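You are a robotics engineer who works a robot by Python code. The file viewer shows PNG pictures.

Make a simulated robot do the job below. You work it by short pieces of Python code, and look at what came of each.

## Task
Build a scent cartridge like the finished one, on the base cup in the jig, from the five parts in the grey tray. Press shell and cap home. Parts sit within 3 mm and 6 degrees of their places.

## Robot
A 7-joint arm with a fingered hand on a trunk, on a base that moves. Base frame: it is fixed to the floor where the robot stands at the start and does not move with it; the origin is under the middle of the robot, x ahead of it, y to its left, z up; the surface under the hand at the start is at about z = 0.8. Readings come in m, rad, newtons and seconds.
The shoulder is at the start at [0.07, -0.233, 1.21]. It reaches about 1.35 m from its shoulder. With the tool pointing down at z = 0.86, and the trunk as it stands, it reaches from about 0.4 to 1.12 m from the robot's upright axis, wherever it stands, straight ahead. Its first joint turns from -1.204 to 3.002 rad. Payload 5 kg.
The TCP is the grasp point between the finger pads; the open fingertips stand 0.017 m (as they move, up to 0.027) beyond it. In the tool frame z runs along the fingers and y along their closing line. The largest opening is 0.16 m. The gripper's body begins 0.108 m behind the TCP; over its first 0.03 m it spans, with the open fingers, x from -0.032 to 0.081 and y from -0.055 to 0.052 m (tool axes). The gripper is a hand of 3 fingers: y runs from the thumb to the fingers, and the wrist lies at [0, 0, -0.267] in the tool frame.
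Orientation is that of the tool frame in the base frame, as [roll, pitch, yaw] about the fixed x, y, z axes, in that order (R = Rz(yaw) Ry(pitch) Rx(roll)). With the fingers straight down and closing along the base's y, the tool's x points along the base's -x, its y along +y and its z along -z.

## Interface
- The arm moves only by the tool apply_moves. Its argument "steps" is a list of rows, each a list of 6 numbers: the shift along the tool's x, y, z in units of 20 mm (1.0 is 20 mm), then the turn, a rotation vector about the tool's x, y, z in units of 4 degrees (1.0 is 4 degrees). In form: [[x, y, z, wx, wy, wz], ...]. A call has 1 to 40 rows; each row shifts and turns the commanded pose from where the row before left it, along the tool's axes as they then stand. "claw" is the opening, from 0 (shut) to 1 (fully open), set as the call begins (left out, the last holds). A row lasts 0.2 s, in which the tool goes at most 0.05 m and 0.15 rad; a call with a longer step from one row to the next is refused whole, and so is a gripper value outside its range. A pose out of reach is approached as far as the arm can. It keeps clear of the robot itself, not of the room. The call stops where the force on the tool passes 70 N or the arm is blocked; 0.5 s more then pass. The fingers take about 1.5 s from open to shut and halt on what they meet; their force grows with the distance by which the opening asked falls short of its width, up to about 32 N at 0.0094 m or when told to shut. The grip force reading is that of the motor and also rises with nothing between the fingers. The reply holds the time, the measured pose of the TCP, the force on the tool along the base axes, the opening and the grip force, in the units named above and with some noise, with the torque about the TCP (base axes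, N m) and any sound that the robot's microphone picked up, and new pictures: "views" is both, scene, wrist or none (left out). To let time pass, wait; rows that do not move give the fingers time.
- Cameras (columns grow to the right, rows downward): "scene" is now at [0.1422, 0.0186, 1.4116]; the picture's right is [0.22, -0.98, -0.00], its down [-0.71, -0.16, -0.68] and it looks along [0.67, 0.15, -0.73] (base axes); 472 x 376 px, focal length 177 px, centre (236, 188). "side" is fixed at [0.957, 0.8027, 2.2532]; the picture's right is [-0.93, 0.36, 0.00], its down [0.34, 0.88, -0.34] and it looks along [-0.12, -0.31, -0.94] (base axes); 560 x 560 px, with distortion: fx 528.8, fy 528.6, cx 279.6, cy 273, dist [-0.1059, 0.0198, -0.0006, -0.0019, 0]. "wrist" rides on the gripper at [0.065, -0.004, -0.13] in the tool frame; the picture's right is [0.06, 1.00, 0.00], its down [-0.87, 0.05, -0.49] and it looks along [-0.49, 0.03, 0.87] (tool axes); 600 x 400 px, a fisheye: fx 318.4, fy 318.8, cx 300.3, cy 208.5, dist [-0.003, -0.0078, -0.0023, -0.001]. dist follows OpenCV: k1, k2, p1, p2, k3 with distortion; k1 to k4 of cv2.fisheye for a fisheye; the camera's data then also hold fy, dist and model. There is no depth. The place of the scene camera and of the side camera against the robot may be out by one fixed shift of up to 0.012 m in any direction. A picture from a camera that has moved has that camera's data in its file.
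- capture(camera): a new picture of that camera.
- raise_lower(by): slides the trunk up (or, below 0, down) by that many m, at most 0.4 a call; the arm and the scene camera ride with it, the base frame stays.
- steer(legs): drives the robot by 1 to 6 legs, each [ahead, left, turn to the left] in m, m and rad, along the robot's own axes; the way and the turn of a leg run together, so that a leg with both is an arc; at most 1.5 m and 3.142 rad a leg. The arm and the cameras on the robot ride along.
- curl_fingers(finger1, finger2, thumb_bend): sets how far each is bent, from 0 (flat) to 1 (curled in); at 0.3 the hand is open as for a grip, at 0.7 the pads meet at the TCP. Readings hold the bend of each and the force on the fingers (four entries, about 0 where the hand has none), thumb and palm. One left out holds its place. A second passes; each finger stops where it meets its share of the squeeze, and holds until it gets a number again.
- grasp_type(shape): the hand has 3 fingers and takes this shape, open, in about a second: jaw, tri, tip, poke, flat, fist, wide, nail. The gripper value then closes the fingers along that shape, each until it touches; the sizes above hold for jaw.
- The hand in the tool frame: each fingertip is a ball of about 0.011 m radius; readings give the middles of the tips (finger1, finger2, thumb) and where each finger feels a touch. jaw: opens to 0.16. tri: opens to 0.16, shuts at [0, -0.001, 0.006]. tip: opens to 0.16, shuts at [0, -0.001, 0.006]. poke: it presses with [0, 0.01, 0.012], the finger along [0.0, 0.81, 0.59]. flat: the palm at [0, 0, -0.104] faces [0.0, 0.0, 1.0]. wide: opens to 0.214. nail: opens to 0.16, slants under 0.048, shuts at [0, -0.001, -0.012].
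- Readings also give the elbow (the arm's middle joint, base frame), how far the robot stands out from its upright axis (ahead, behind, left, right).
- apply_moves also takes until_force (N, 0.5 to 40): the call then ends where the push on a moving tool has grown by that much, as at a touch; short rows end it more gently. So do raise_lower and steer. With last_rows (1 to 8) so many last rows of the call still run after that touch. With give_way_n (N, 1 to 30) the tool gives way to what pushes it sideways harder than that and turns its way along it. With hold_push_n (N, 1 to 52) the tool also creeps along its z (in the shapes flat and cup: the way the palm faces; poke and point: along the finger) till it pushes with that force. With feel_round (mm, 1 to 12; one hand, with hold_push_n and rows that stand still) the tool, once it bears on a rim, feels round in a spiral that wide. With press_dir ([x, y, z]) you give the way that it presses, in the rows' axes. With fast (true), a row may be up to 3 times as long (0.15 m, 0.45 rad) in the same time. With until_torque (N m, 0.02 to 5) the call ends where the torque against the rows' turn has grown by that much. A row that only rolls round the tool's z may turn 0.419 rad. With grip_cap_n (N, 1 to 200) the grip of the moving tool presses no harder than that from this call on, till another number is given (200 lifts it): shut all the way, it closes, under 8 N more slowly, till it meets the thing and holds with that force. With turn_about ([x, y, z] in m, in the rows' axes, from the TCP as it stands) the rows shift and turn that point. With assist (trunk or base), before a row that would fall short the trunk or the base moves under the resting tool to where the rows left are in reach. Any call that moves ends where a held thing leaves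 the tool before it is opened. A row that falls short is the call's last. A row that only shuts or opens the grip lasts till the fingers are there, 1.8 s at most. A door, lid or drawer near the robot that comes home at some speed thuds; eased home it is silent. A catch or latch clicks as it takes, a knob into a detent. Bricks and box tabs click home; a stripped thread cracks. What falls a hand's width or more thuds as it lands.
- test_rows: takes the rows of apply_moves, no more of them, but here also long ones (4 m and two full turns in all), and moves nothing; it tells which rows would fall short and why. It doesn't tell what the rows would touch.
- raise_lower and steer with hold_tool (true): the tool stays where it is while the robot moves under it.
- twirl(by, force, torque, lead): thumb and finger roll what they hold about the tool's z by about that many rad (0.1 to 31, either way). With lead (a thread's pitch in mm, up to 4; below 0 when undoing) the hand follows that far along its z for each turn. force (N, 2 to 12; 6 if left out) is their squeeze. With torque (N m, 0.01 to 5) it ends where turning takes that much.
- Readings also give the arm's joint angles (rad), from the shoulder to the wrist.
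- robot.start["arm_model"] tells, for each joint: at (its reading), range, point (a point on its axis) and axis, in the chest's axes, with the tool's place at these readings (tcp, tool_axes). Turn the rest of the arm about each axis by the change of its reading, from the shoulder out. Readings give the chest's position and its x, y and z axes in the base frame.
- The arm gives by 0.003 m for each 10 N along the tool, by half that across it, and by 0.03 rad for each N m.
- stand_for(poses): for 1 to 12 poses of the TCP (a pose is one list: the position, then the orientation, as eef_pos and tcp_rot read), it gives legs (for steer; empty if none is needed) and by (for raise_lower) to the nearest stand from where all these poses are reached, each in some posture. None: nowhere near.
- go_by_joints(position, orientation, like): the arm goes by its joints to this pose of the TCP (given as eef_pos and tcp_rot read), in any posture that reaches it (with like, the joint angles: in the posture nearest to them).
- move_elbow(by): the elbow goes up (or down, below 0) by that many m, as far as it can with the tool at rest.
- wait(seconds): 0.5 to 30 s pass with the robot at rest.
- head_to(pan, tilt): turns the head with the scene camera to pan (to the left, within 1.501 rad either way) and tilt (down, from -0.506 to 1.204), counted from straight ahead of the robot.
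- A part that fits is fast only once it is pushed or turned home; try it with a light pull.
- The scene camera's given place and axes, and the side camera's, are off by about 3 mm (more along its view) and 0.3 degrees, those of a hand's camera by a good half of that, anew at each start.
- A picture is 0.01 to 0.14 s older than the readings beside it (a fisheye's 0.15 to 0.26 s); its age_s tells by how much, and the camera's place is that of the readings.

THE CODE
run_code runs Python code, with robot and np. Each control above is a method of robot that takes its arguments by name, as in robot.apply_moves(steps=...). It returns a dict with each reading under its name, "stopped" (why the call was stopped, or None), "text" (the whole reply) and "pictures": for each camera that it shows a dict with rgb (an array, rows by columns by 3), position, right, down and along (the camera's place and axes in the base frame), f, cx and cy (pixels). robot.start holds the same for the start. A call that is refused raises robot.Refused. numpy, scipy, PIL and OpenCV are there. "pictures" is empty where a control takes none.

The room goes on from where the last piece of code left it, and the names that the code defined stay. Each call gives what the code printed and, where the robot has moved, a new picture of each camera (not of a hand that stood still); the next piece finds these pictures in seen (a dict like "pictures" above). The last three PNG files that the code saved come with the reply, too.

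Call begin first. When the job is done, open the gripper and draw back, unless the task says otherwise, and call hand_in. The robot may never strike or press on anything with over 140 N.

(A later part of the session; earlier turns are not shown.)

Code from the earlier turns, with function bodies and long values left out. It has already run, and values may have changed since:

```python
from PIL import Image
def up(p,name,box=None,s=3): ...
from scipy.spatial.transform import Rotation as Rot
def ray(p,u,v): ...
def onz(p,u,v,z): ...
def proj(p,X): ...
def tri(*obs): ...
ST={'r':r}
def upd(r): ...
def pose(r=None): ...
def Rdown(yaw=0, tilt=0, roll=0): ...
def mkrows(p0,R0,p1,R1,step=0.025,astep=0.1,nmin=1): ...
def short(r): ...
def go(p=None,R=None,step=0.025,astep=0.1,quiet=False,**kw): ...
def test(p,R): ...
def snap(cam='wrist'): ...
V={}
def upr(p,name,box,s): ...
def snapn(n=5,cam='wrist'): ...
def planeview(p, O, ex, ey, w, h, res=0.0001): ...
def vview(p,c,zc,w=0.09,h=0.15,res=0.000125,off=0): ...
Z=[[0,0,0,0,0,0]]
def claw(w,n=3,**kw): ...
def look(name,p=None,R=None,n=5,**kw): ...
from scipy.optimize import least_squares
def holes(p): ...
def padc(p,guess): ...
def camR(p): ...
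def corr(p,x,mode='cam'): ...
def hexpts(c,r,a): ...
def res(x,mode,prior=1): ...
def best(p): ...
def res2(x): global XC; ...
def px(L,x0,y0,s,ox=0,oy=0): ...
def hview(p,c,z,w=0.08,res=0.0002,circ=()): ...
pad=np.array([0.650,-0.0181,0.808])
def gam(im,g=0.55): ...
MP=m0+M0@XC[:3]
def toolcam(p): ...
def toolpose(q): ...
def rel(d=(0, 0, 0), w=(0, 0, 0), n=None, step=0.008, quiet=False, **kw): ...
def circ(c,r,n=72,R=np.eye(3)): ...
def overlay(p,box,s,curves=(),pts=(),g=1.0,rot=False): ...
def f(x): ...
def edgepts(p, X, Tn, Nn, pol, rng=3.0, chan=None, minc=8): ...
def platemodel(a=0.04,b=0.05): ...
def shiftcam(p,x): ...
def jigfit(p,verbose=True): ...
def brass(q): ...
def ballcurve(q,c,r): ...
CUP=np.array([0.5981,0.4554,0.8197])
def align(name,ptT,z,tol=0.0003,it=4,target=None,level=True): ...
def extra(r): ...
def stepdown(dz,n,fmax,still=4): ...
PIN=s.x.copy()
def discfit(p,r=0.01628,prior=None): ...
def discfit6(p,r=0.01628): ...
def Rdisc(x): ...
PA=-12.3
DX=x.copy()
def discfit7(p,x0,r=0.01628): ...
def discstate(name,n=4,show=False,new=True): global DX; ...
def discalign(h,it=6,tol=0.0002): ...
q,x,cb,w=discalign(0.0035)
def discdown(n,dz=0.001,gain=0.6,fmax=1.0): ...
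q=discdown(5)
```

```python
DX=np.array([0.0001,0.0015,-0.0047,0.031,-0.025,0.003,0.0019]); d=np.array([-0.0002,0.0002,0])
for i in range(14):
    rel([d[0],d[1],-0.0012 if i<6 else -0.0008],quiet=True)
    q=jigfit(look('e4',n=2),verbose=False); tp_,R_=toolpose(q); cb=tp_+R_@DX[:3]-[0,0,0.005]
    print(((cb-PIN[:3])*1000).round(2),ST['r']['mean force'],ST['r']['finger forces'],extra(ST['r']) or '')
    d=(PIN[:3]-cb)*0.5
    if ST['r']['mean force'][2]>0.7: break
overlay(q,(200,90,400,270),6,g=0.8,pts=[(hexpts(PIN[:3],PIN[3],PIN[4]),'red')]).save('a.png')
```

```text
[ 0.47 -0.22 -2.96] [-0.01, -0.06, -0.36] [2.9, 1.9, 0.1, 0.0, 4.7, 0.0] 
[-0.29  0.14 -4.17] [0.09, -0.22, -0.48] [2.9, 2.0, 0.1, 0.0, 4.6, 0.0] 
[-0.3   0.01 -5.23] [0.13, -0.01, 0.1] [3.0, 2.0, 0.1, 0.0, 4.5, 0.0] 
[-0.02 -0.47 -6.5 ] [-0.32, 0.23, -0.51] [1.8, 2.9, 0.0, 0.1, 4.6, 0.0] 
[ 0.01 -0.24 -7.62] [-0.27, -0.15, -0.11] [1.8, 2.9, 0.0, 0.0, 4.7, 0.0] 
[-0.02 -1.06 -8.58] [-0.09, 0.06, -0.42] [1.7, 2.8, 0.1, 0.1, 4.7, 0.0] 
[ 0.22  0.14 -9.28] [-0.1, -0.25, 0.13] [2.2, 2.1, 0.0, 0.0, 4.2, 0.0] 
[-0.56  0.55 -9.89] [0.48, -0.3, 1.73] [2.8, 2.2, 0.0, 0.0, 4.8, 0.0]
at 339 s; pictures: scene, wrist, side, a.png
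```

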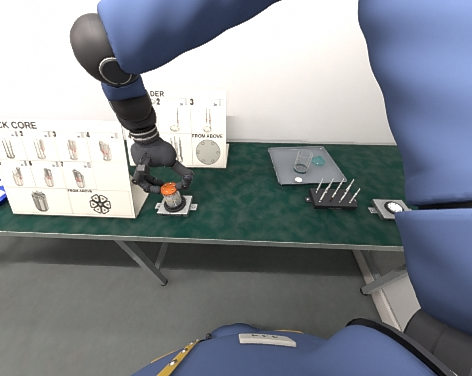

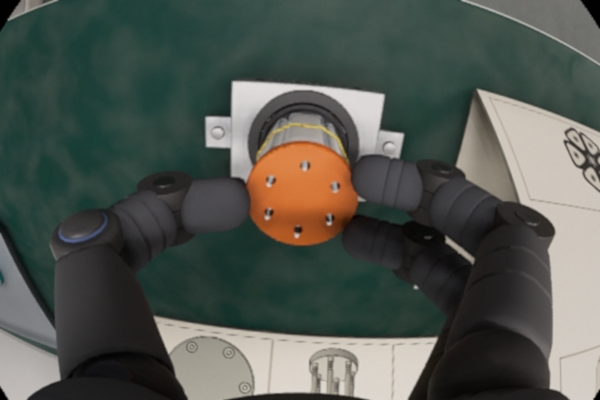

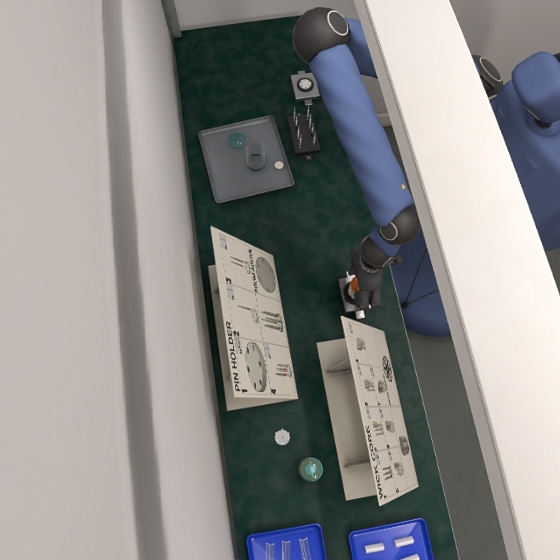

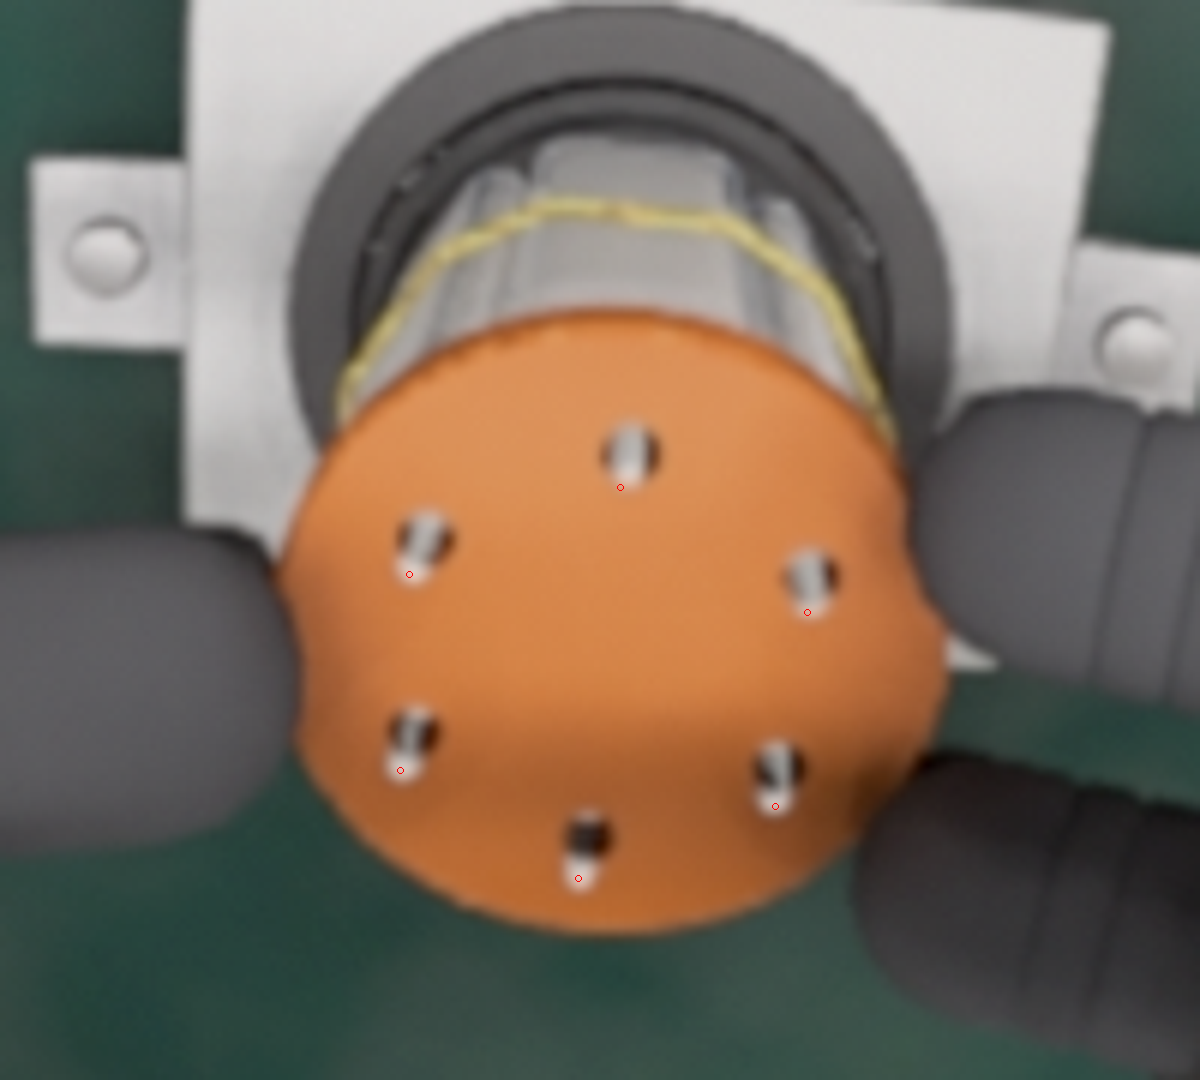

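```python
rel([0.0001,-0.0004,0.0003],quiet=True)
r=upd(robot.apply_moves(steps=Z*5,claw=0.05/0.16)); print(short(r),r['finger forces'])
rel([0,0,0.012],step=0.004); look('e5',n=4)
rel([0,0,0.025]); 
look('e6',[0.655,0.443,0.935],Rdown(-11.4,0),n=5,step=0.012)
def outerfit(q,z,c0,r0=0.0255,chan=[1,0,-1],pol=-1,sel=None,rng=3,minc=10):
    t=np.linspace(0,2*np.pi,90,endpoint=False); N=np.stack([np.cos(t),np.sin(t),0*t],1); Tn=np.stack([-np.sin(t),np.cos(t),0*t],1)
    y=np.r_[c0[:2],r0]
    for it in range(3):
        e,n,ok=edgepts(q,np.r_[y[:2],z]+y[2]*N,Tn,N,pol,chan=chan,rng=rng if it==0 else 2,minc=minc)
        if sel is not None: ok&=sel(N)
        s=least_squares(lambda x:((proj(q,np.r_[x[:2],z]+x[2]*N[ok])-e[ok])*n[ok]).sum(1),y,x_scale=0.001,loss='soft_l1',f_scale=0.3); y=s.x
    return y,ok.sum()
ims=[]
for k in ['e5','e6']:
    q=jigfit(V[k]); y,n=outerfit(q,0.895,CUP); print(k,(y-np.r_[CUP[:2],0])*1000,n)
    u,v=proj(q,[CUP[0],CUP[1],0.893])[0].astype(int)
    ims.append(np.array(overlay(q,(u-75,v-75,u+75,v+75),6,pts=[(hexpts(PIN[:3],PIN[3],PIN[4]),'red')],curves=[(circ([CUP[0],CUP[1],0.895],0.0255),'blue')])))
Image.fromarray(np.hstack(ims)).save('a.png')
```

```text
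t341.6 pos [0.5983, 0.4532, 0.8899] rot [-3.111, 0.005, 2.959] F [0.0, -0.5, 0.7] T [0.01, 0.01, 0.01] w 0.0494 ff 0.0 stop None [0.0, 0.1, 0.0, 0.1, 0.0, 0.0]
t342.8 pos [0.599, 0.4527, 0.901] rot [-3.113, 0.005, 2.958] F [0.3, -0.2, 1.0] T [0.01, 0.03, -0.05] w 0.0494 ff 0.0 stop None []
t345.1 pos [0.5987, 0.4537, 0.9268] rot [-3.113, 0.005, 2.959] F [0.5, 0.2, 1.1] T [-0.01, -0.01, 0.01] w 0.0494 ff 0.0 stop None []
t346.4 pos [0.6564, 0.4427, 0.934] rot [-3.137, -0.005, 2.95] F [0.5, 0.0, 0.7] T [-0.03, 0.0, 0.0] w 0.0494 ff 0.1 stop None
jigfit n 45 shift mm [-0.4766  0.871   0.8537] rot mrad [ 0.7835  0.8704 -0.5832] bias -0.14 rms 0.16
e5 [-0.5526 -0.1857 25.7291] 89
jigfit n 59 shift mm [0.4911 0.5022 0.3286] rot mrad [ 0.3154 -0.3918  0.5358] bias -0.28 rms 0.09
e6 [ 0.0153 -0.4598 25.5755] 90
at 347 s; pictures: scene, wrist, side, a.png
```

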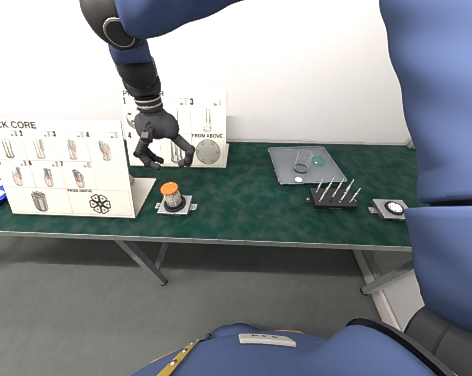

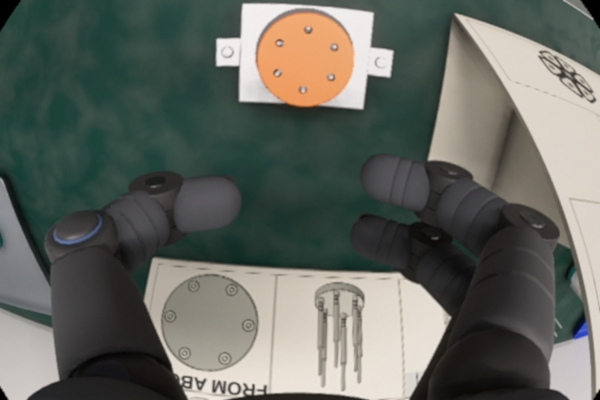

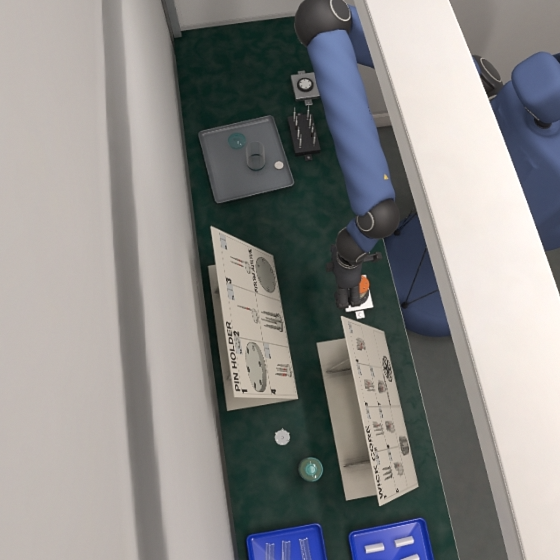

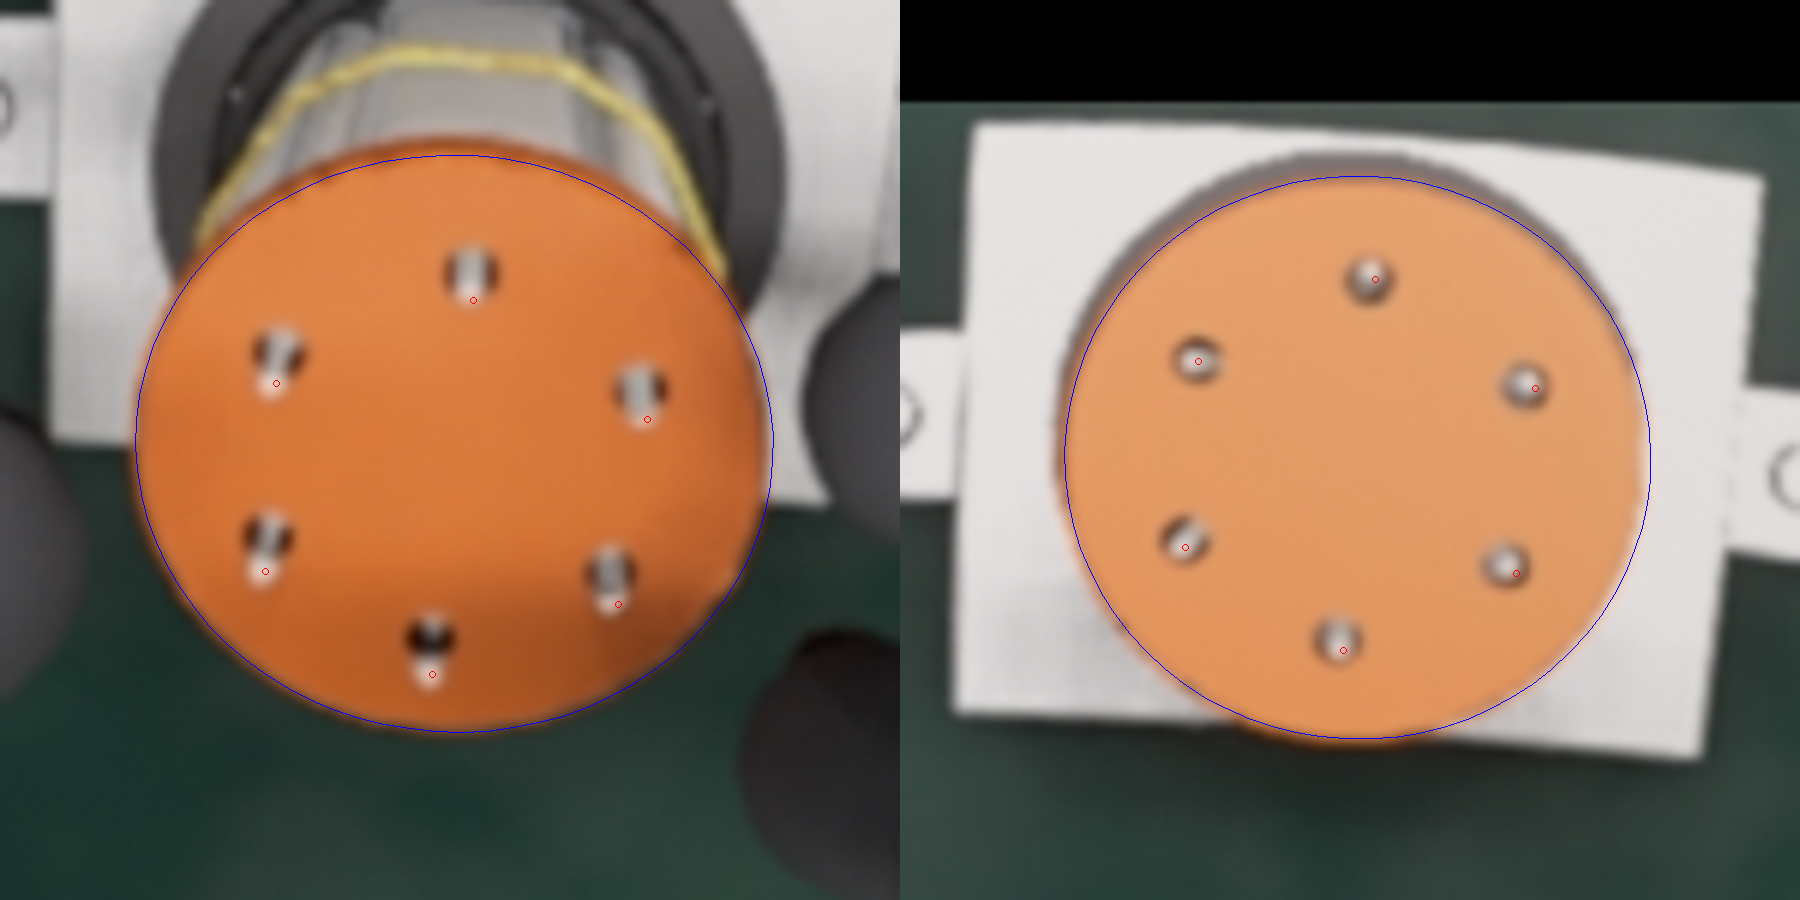

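```python
go([0.61,0.40,0.98],Rdown(-12,0),step=0.015)
go([0.64,0.05,0.98],Rdown(-12,0))
claw(0.032)
look('w1',[0.650,-0.0181,0.93],Rdown(-12,0),step=0.015)
look('w2',[0.650,-0.0181,0.86],Rdown(-12,0),step=0.012)
for k in ['w1','w2']:
    B=best(V[k]); y,n=outerfit(B,0.809,pad,0.01375,chan=[.33,.33,.33],pol=-1); print(k,y,n)
Image.fromarray(np.hstack([hview(best(V[k]),pad,0.805,w=0.16,circ=(0.01375,0.026)) for k in ['w1','w2']])).save('a.png')
print(ST['r']['fingertips'])
B=best(V['w2']);B1=best(V['w1'])
```

```text
t349.1 pos [0.6097, 0.3988, 0.9796] rot [3.136, 0.004, 2.932] F [0.1, -0.3, -0.4] T [-0.01, 0.0, -0.05] w 0.0494 ff 0.0 stop None
t352.6 pos [0.6421, 0.053, 0.9824] rot [-3.14, -0.003, 2.933] F [0.3, 0.3, 0.5] T [0.01, 0.02, -0.05] w 0.0494 ff 0.1 stop None
t356.1 pos [0.6496, -0.0199, 0.929] rot [-3.141, -0.003, 2.933] F [-0.4, -0.3, -0.3] T [0.01, -0.02, 0.01] w 0.0319 ff 0.1 stop None
t358.6 pos [0.6503, -0.0198, 0.8597] rot [-3.14, -0.003, 2.933] F [1.4, 0.6, -2.0] T [-0.01, 0.03, -0.02] w 0.0319 ff 0.1 stop None
w1 [ 0.651  -0.0175  0.0136] 90
w2 [ 0.651  -0.0176  0.0137] 90
[[0.0137, 0.0277, -0.0113], [-0.0159, 0.026, -0.0121], [-0.0004, -0.0282, -0.0128]]
at 360 s; pictures: scene, wrist, side, a.png
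```

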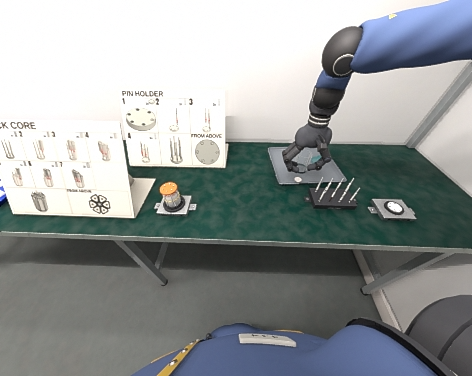

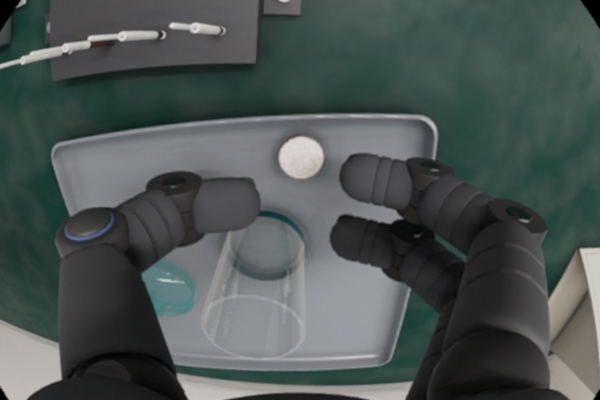

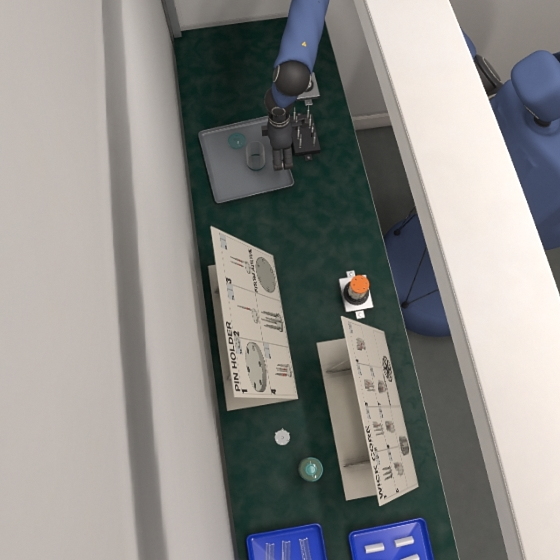

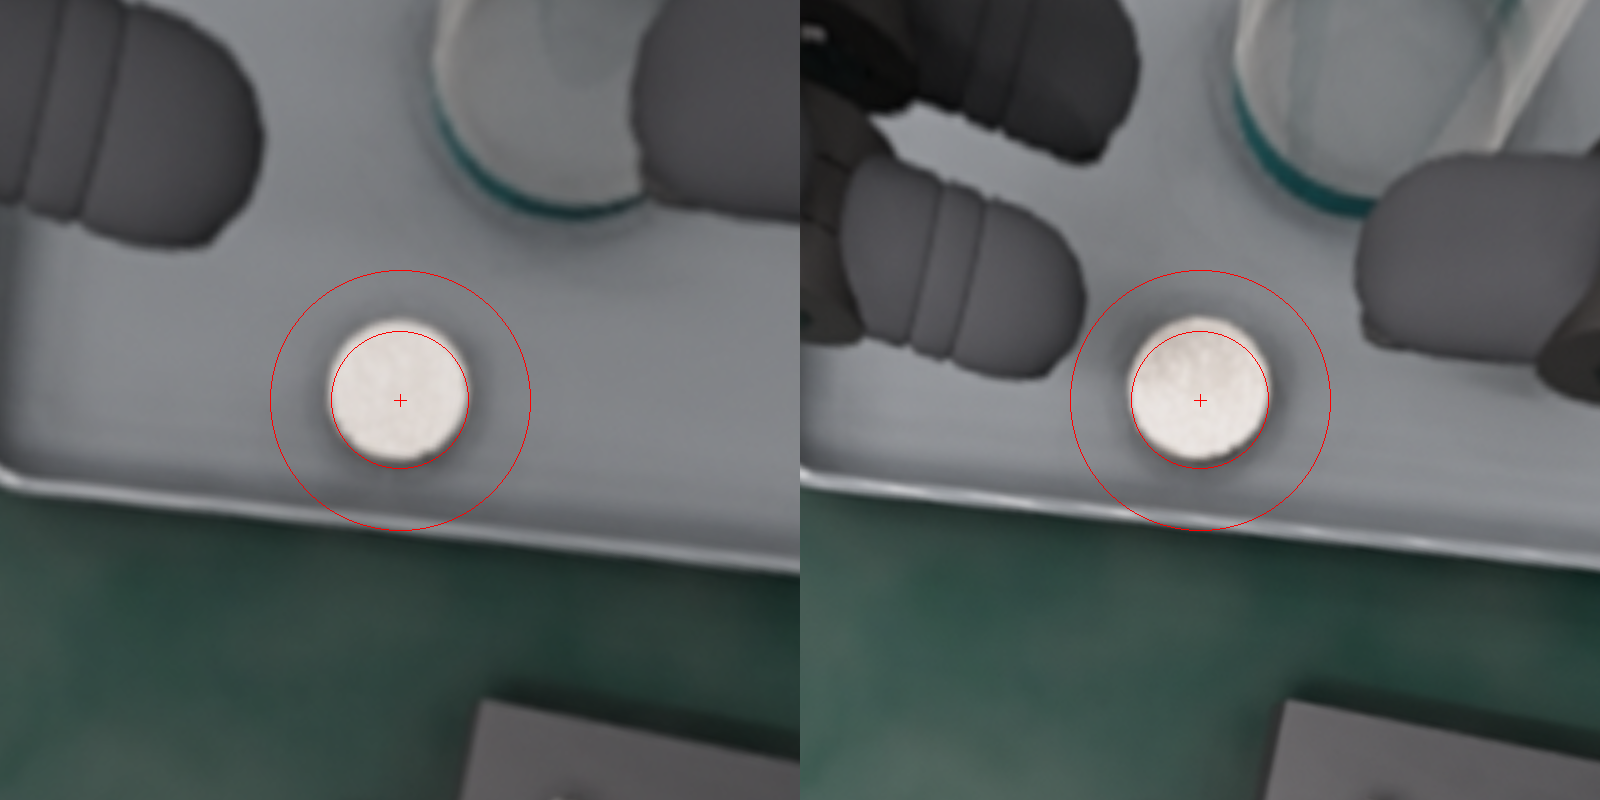

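```python
pad=np.array([0.651,-0.0176,0.809]); Rp=Rdown(-18.5,0)
claw(0.028)
look('w3',np.r_[pad[:2],0.82]-0.0013*Rp[:,1],Rp,step=0.008,n=3)
def padT(p,z):
    T=toolcam(p); y,n=outerfit(T,z,[0,0.001],0.0137,chan=[.33,.33,.33],pol=-1,rng=6,minc=15); return y,n
B=best(V['w3']); tz=toolpose(B)[0][2]; y,n=padT(V['w3'],tz-0.8092); print(tz,y*1000,n)
R_=pose()[1]; rel(R_@[y[0],y[1]-0.0013,0]+[0,0,-0.007],step=0.004)
look('w3',n=3); B=best(V['w3']); tz=toolpose(B)[0][2]; y,n=padT(V['w3'],tz-0.8092); print(tz,y*1000,n)
r=stepdown(0.001,12,1.0)
print(r['finger forces'],r['fingertips'],r.get('touch'))
look('w4',n=3); B=best(V['w4']); tz=toolpose(B)[0][2]; y,n=padT(V['w4'],tz-0.8092); print(tz,y*1000,n)
up(V['w4'],'a.png',(170,100,430,300),5)
```

```text
t362.4 pos [0.6495, -0.0178, 0.8214] rot [-3.141, 0.004, 2.817] F [0.3, -0.1, 0.0] T [0.0, 0.03, -0.01] w 0.0275 ff 0.1 stop None
0.8200378192261629 [-0.7712  0.6573 13.4911] 90
t364.0 pos [0.6496, -0.0188, 0.8133] rot [-3.139, 0.002, 2.817] F [0.2, -0.4, 0.6] T [0.04, 0.0, -0.02] w 0.0275 ff 0.1 stop None []
0.8139833700417922 [-0.0152  0.5673 13.4634] 90
1.0 [0.6493, -0.0179, 0.8133] F [ 0.07  0.43 -0.06] T [0.01, 0.03, -0.01] w 0.0275  
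2.0 [0.6494, -0.0181, 0.8116] F [0.1  0.02 0.02] T [0.0, -0.01, 0.0] w 0.0275  
3.0 [0.6494, -0.0178, 0.8111] F [ 0.21  0.06 -0.1 ] T [0.05, 0.0, 0.03] w 0.0275  
4.0 [0.6504, -0.0186, 0.8092] F [-0.09  0.08  0.09] T [0.0, -0.02, 0.0] w 0.0275  
5.0 [0.6504, -0.0183, 0.8087] F [0.23 0.07 0.13] T [0.02, -0.01, 0.02] w 0.0275  
6.0 [0.6505, -0.0187, 0.8069] F [0.18 0.07 0.2 ] T [-0.05, -0.02, 0.0] w 0.0275  
7.0 [0.6505, -0.0185, 0.8064] F [0.17 0.02 0.01] T [0.01, -0.01, 0.03] w 0.0275  
8.0 [0.6496, -0.0193, 0.8055] F [ 0.18  0.39 -0.46] T [0.0, 0.02, -0.02] w 0.0275  
9.0 [0.6492, -0.0185, 0.8037] F [-0.03  0.14 -0.06] T [0.0, -0.04, 0.01] w 0.0275  
10.0 [0.6504, -0.0198, 0.8028] F [-0.12  0.01 -0.1 ] T [0.01, 0.0, -0.03] w 0.0275  
11.0 [0.6503, -0.0203, 0.8024] F [ 0.33 -0.18  0.99] T [0.05, -0.01, 0.05] w 0.0282  
[0.4, 0.2, 0.1, 0.0, 0.2, 0.0] [[0.015, 0.0244, -0.0121], [-0.0152, 0.0251, -0.0121], [0.0006, -0.0256, -0.0128]] [[0.0195, 0.0185, -0.001], None, None]
0.8029639889852519 [-0.3224  1.0255 13.5132] 90
at 378 s; pictures: scene, wrist, side, a.png
```

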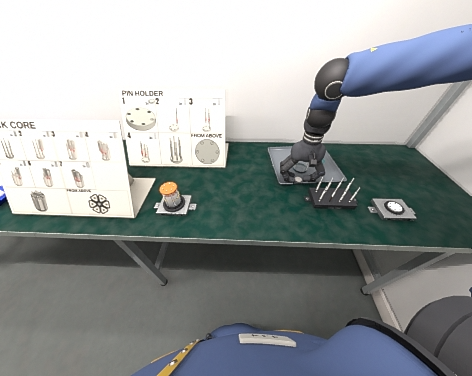

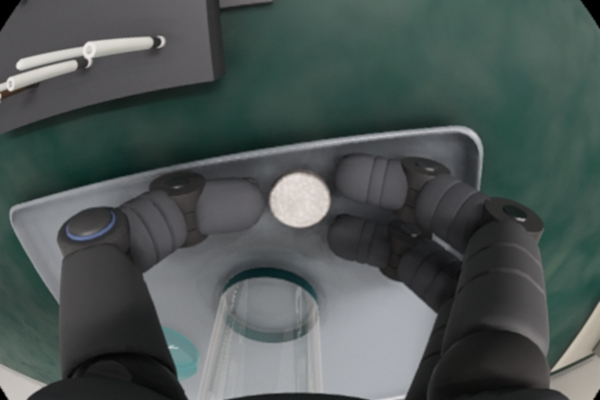

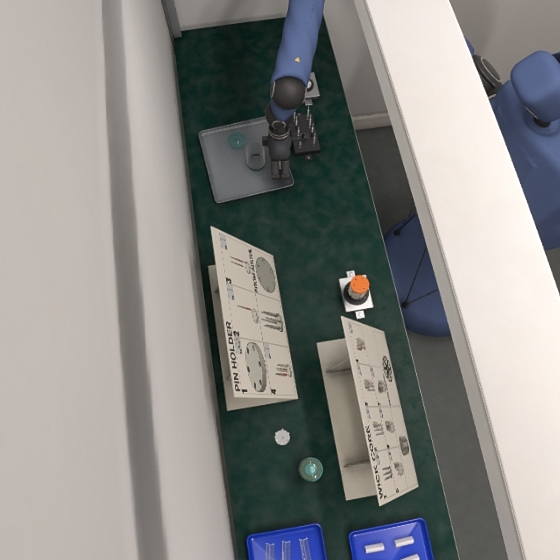

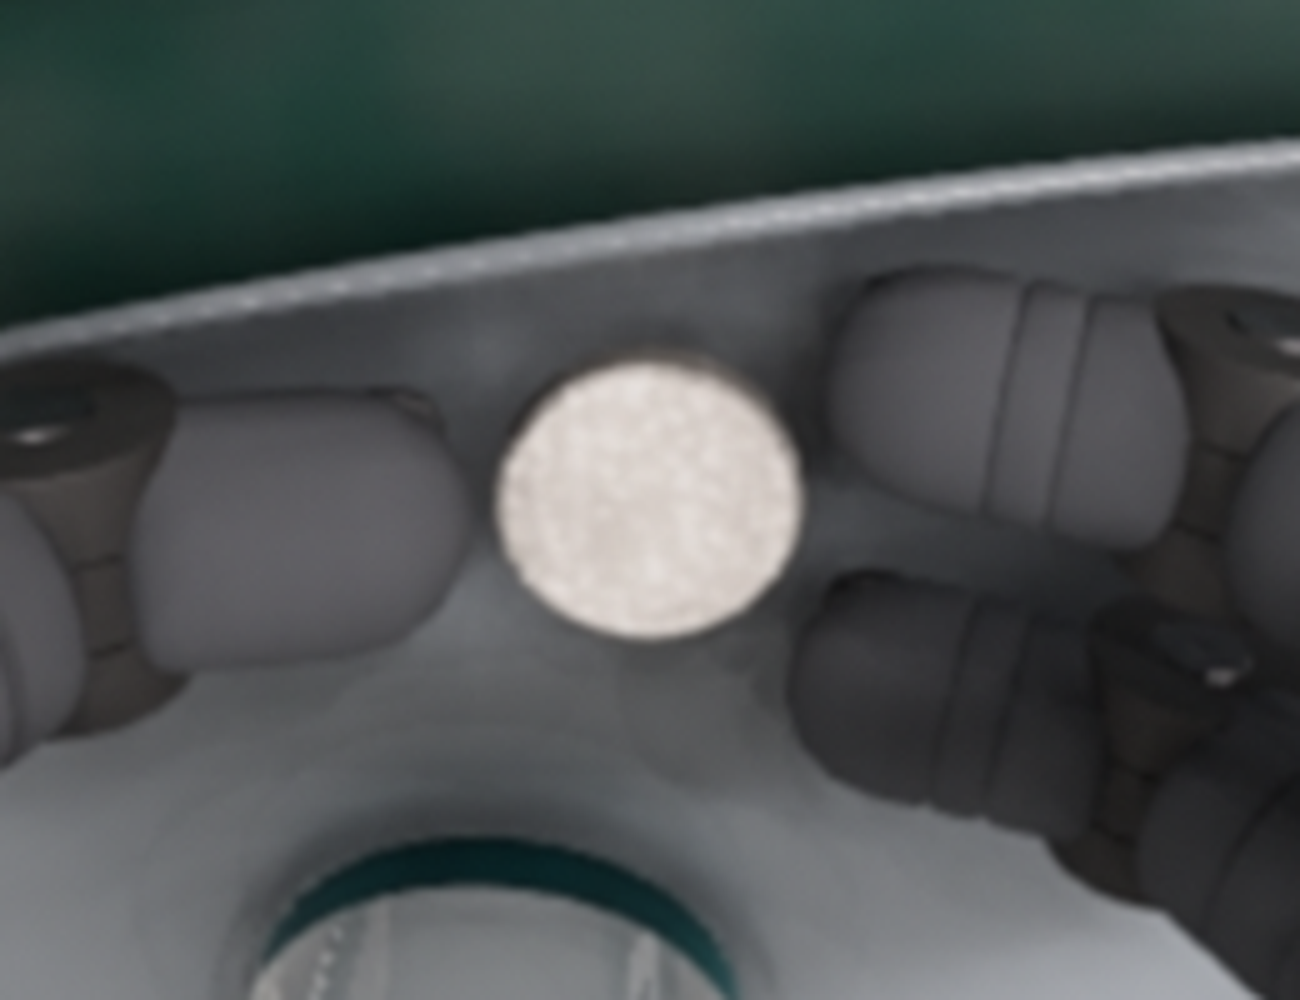

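```python
rel([0,0,0.0022])
def padfit(p,x0=(0,0.001,-0.004),r=0.0135):
    T=toolcam(p); y,n=outerfit(T,x0[2],x0,r,chan=[.33,.33,.33],pol=-1,rng=5,minc=15,sel=lambda N:np.abs(N[:,1])<0.999)
    c=np.r_[y[:2],x0[2]]; return MP+(c-MP)*r/y[2],n
print(padfit(V['w4']))
look('w5',n=3); print(padfit(V['w5']))
r=upd(robot.apply_moves(steps=Z*6,claw=0,grip_cap_n=4)); print(r['text'])
look('w6',n=3); print(padfit(V['w6']))
up(V['w6'],'a.png',(200,120,400,280),6)
```

```text
t378.6 pos [0.6504, -0.0194, 0.8051] rot [-3.139, 0.004, 2.817] F [0.1, -0.2, -1.0] T [-0.02, -0.01, -0.02] w 0.0288 ff 0.0 stop None []
(array([-0.0002,  0.001 , -0.0065]), np.int64(86))
(array([-0.0003,  0.0008, -0.0049]), np.int64(86))
time_s: 381.6
eef_pos: [0.6504, -0.0194, 0.8052]
tcp_rot: [-3.139, 0.004, 2.817]
force: [-0.2, 0.2, 0.5]
mean force: [-0.05, 0.1, 0.28]
ft_torque: [-0.01, -0.03, -0.04]
width: 0.0154
finger_force: 3.9
shape: nail
bend: [0.72, 0.72, 0.56]
finger forces: [2.6, 2.3, 0.0, 0.1, 4.1, 0.1]
fingertips: [[0.0147, 0.0174, -0.0118], [-0.0148, 0.017, -0.0119], [-0.0002, -0.0218, -0.0126]]
touch: [[0.0091, 0.0099, -0.0018], [-0.0101, 0.0101, -0.0026], [-0.0015, -0.0133, -0.0039]]
joint angles: [2.278, 0.909, -2.299, 2.197, -1.222, 0.244, 1.491]
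elbow: [0.3994, -0.3398, 1.2996]
joints allow a turn about the tool's z of: [1.396, -4.363]
trunk travel left (down, up): [-0.471, 0.469]
robot x, y, heading: [0.0431, 0.3201, -0.01]
stands out: [0.668, 0.28, 0.28, 0.761]
chest position: [0.0463, 0.3187, 1.0793]
chest axes: [[0.9999, -0.0117, -0.0036], [0.0117, 0.9999, 0.0047], [0.0035, -0.0047, 1.0]]
head pan, tilt: [-0.148, 0.798]
(array([ 0.0002,  0.0004, -0.0041]), np.int64(66))
at 383 s; pictures: scene, wrist, side, a.png
```

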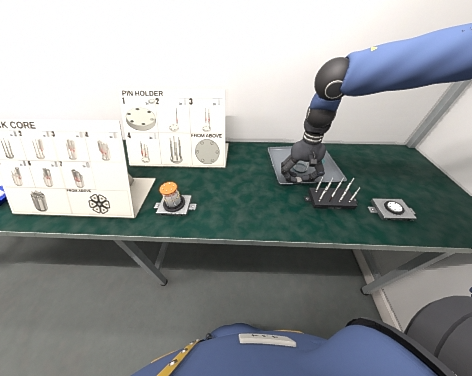

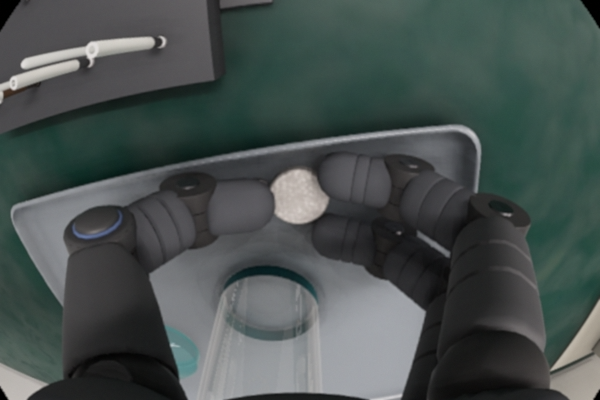

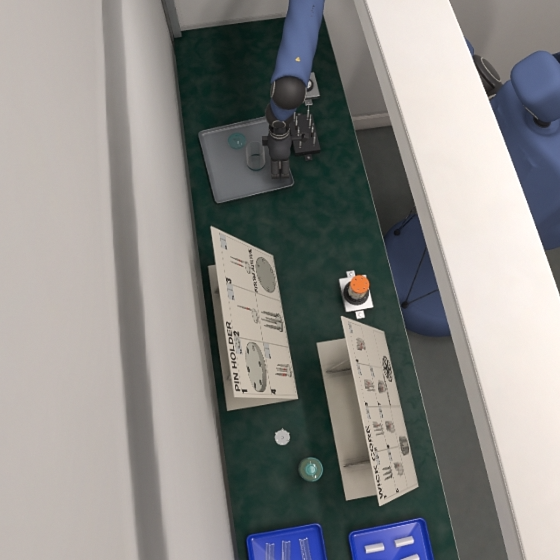

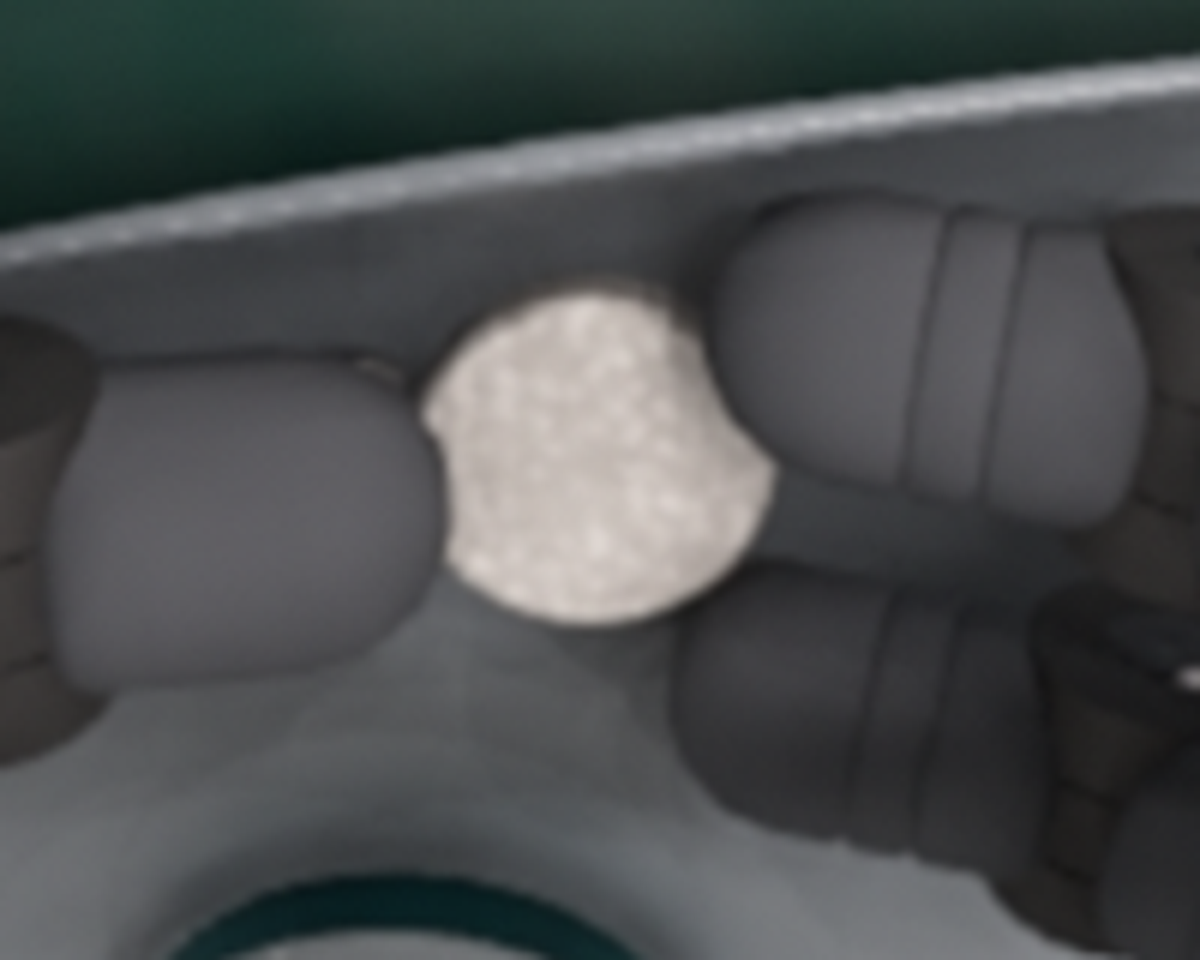

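```python
rel([0,0,0.008],step=0.002)
look('w7',n=3); print(padfit(V['w7']),ST['r']['finger forces'],ST['r'].get('touch'))
upd(robot.wait(seconds=3))
look('w7',n=3); print(padfit(V['w7']),ST['r']['finger forces'],ST['r'].get('touch'))
up(np.hstack([V[k]['rgb'][140:250,240:360] for k in ['w6','w7']]),'a.png',None,7)
```

```text
t383.9 pos [0.6497, -0.0188, 0.8136] rot [-3.139, 0.004, 2.817] F [0.2, 0.7, -0.6] T [0.03, -0.01, -0.01] w 0.0153 ff 4.3 stop None []
(array([ 0.001 ,  0.0003, -0.0054]), np.int64(64)) [2.6, 2.4, 0.0, 0.0, 3.9, 0.0] [[0.0091, 0.0095, -0.0021], [-0.0094, 0.0102, -0.0027], [-0.001, -0.0132, -0.0031]]
(array([ 0.001 ,  0.0003, -0.0054]), np.int64(64)) [2.6, 2.4, 0.1, 0.0, 3.9, 0.1] [[0.0089, 0.01, -0.0019], [-0.0088, 0.0092, -0.0018], [-0.0018, -0.0128, -0.0028]]
at 389 s; pictures: scene, wrist, side, a.png
```

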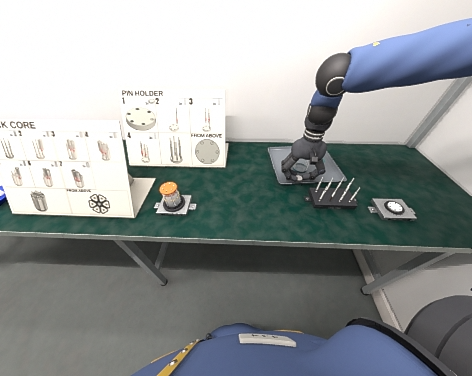

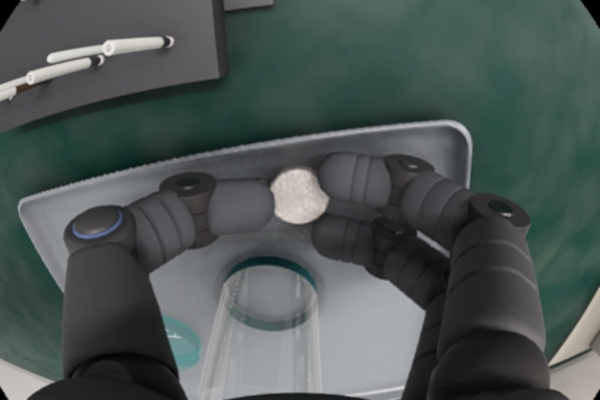

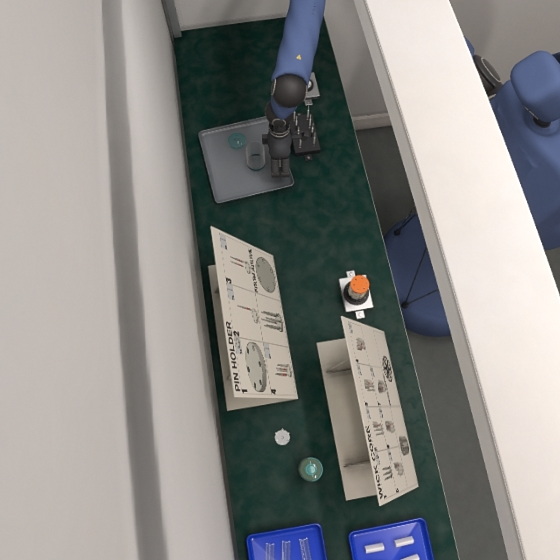

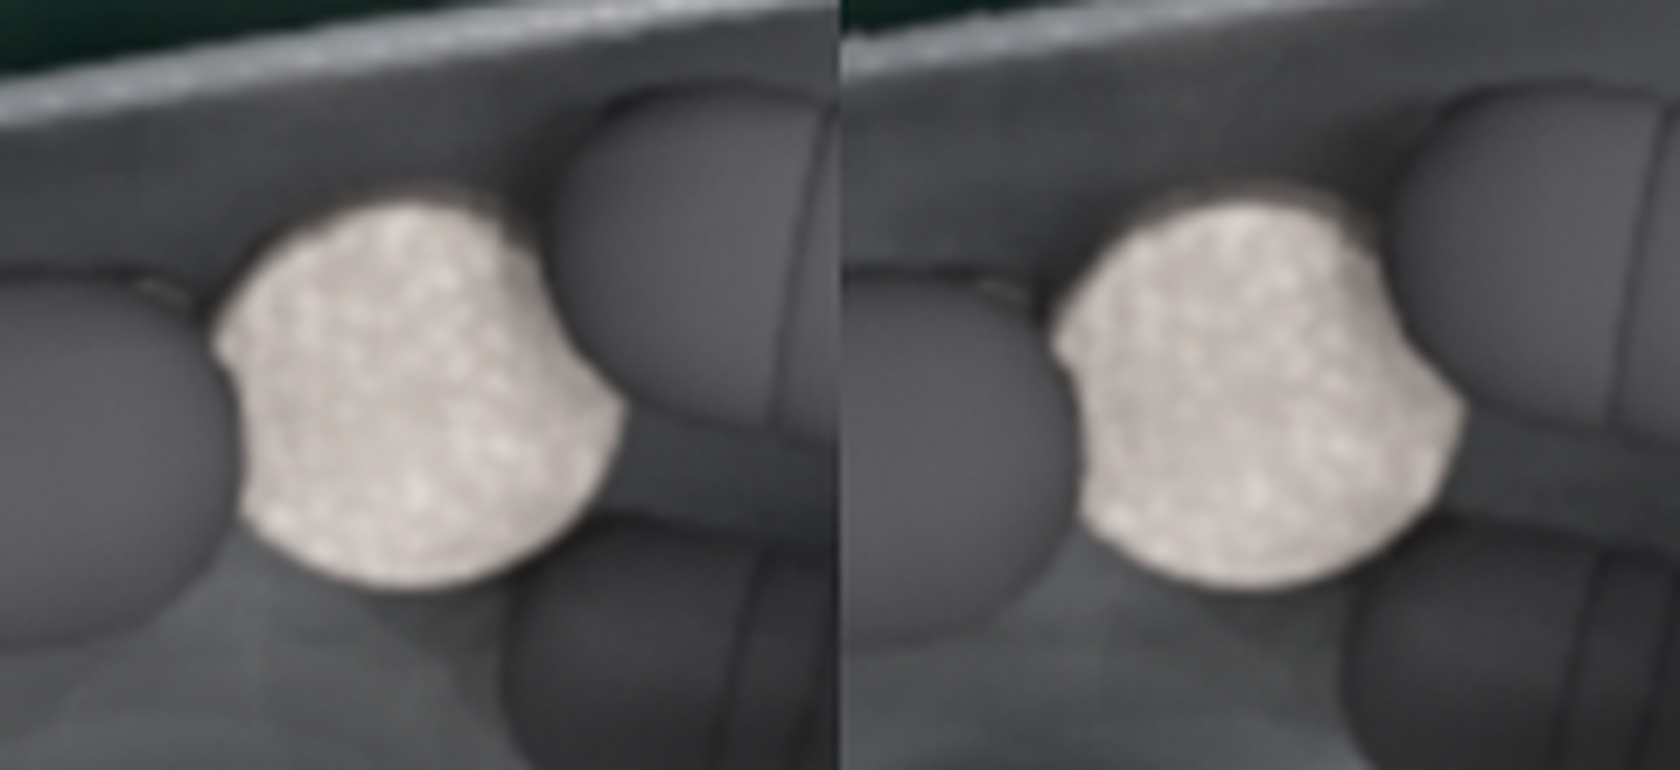

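```python
PIN[:2]=[0.5982,0.4550]
rel([0,0,0.115],step=0.01)
go([0.62,0.18,0.935],Rdown(-12.3,0),step=0.015)
go([0.598,0.42,0.935],Rdown(-12.3,0),step=0.015)
go([0.598,0.4546,0.925],Rdown(-12.3,0),step=0.008)
padB=np.array([0.0,0.0004,0.0005])
q=align('g1',padB,0.908,target=PIN,it=4)
print(padfit(V['g1']),ST['r']['finger forces'])
tp_,R_=toolpose(q)
overlay(q,(200,90,400,270),6,g=0.8,pts=[(hexpts(PIN[:3],PIN[3],PIN[4]),'red')],curves=[(circ(tp_+R_@[0,0.0004,-0.0045],0.0135),'blue')]).save('a.png')
```

```text
t391.7 pos [0.6501, -0.0191, 0.928] rot [-3.141, 0.005, 2.817] F [-0.6, -0.2, -0.1] T [0.01, 0.0, 0.0] w 0.0153 ff 3.5 stop None []
t394.9 pos [0.619, 0.1815, 0.9355] rot [3.139, -0.003, 2.925] F [-0.1, 1.0, 0.4] T [-0.02, -0.01, -0.03] w 0.0153 ff 3.5 stop None
t398.5 pos [0.5956, 0.4196, 0.9343] rot [3.14, -0.005, 2.932] F [0.8, 0.8, 0.1] T [-0.01, -0.01, -0.05] w 0.0153 ff 3.4 stop None
t399.8 pos [0.5993, 0.4544, 0.9244] rot [-3.137, 0.002, 2.932] F [-0.2, 0.2, -0.6] T [0.01, 0.02, -0.03] w 0.0153 ff 4.1 stop None
tcp [0.5991 0.4545 0.9254] err mm [ -0.9922   0.1499 -17.4381] tilt mrad [3.6151 0.3627]
tcp [0.5984 0.4548 0.9084] err mm [-0.3259 -0.1477 -0.4461] tilt mrad [ 2.9427 -0.0969]
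tcp [0.5984 0.4548 0.9084] err mm [-0.3104 -0.151  -0.4386] tilt mrad [ 2.973  -0.1176]
tcp [0.5984 0.4548 0.9084] err mm [-0.3154 -0.1554 -0.4363] tilt mrad [ 2.9527 -0.118 ]
(array([ 0.0012,  0.    , -0.0062]), np.int64(65)) [2.7, 2.6, 0.1, 0.1, 3.8, 0.1]
at 406 s; pictures: scene, wrist, side, a.png
```

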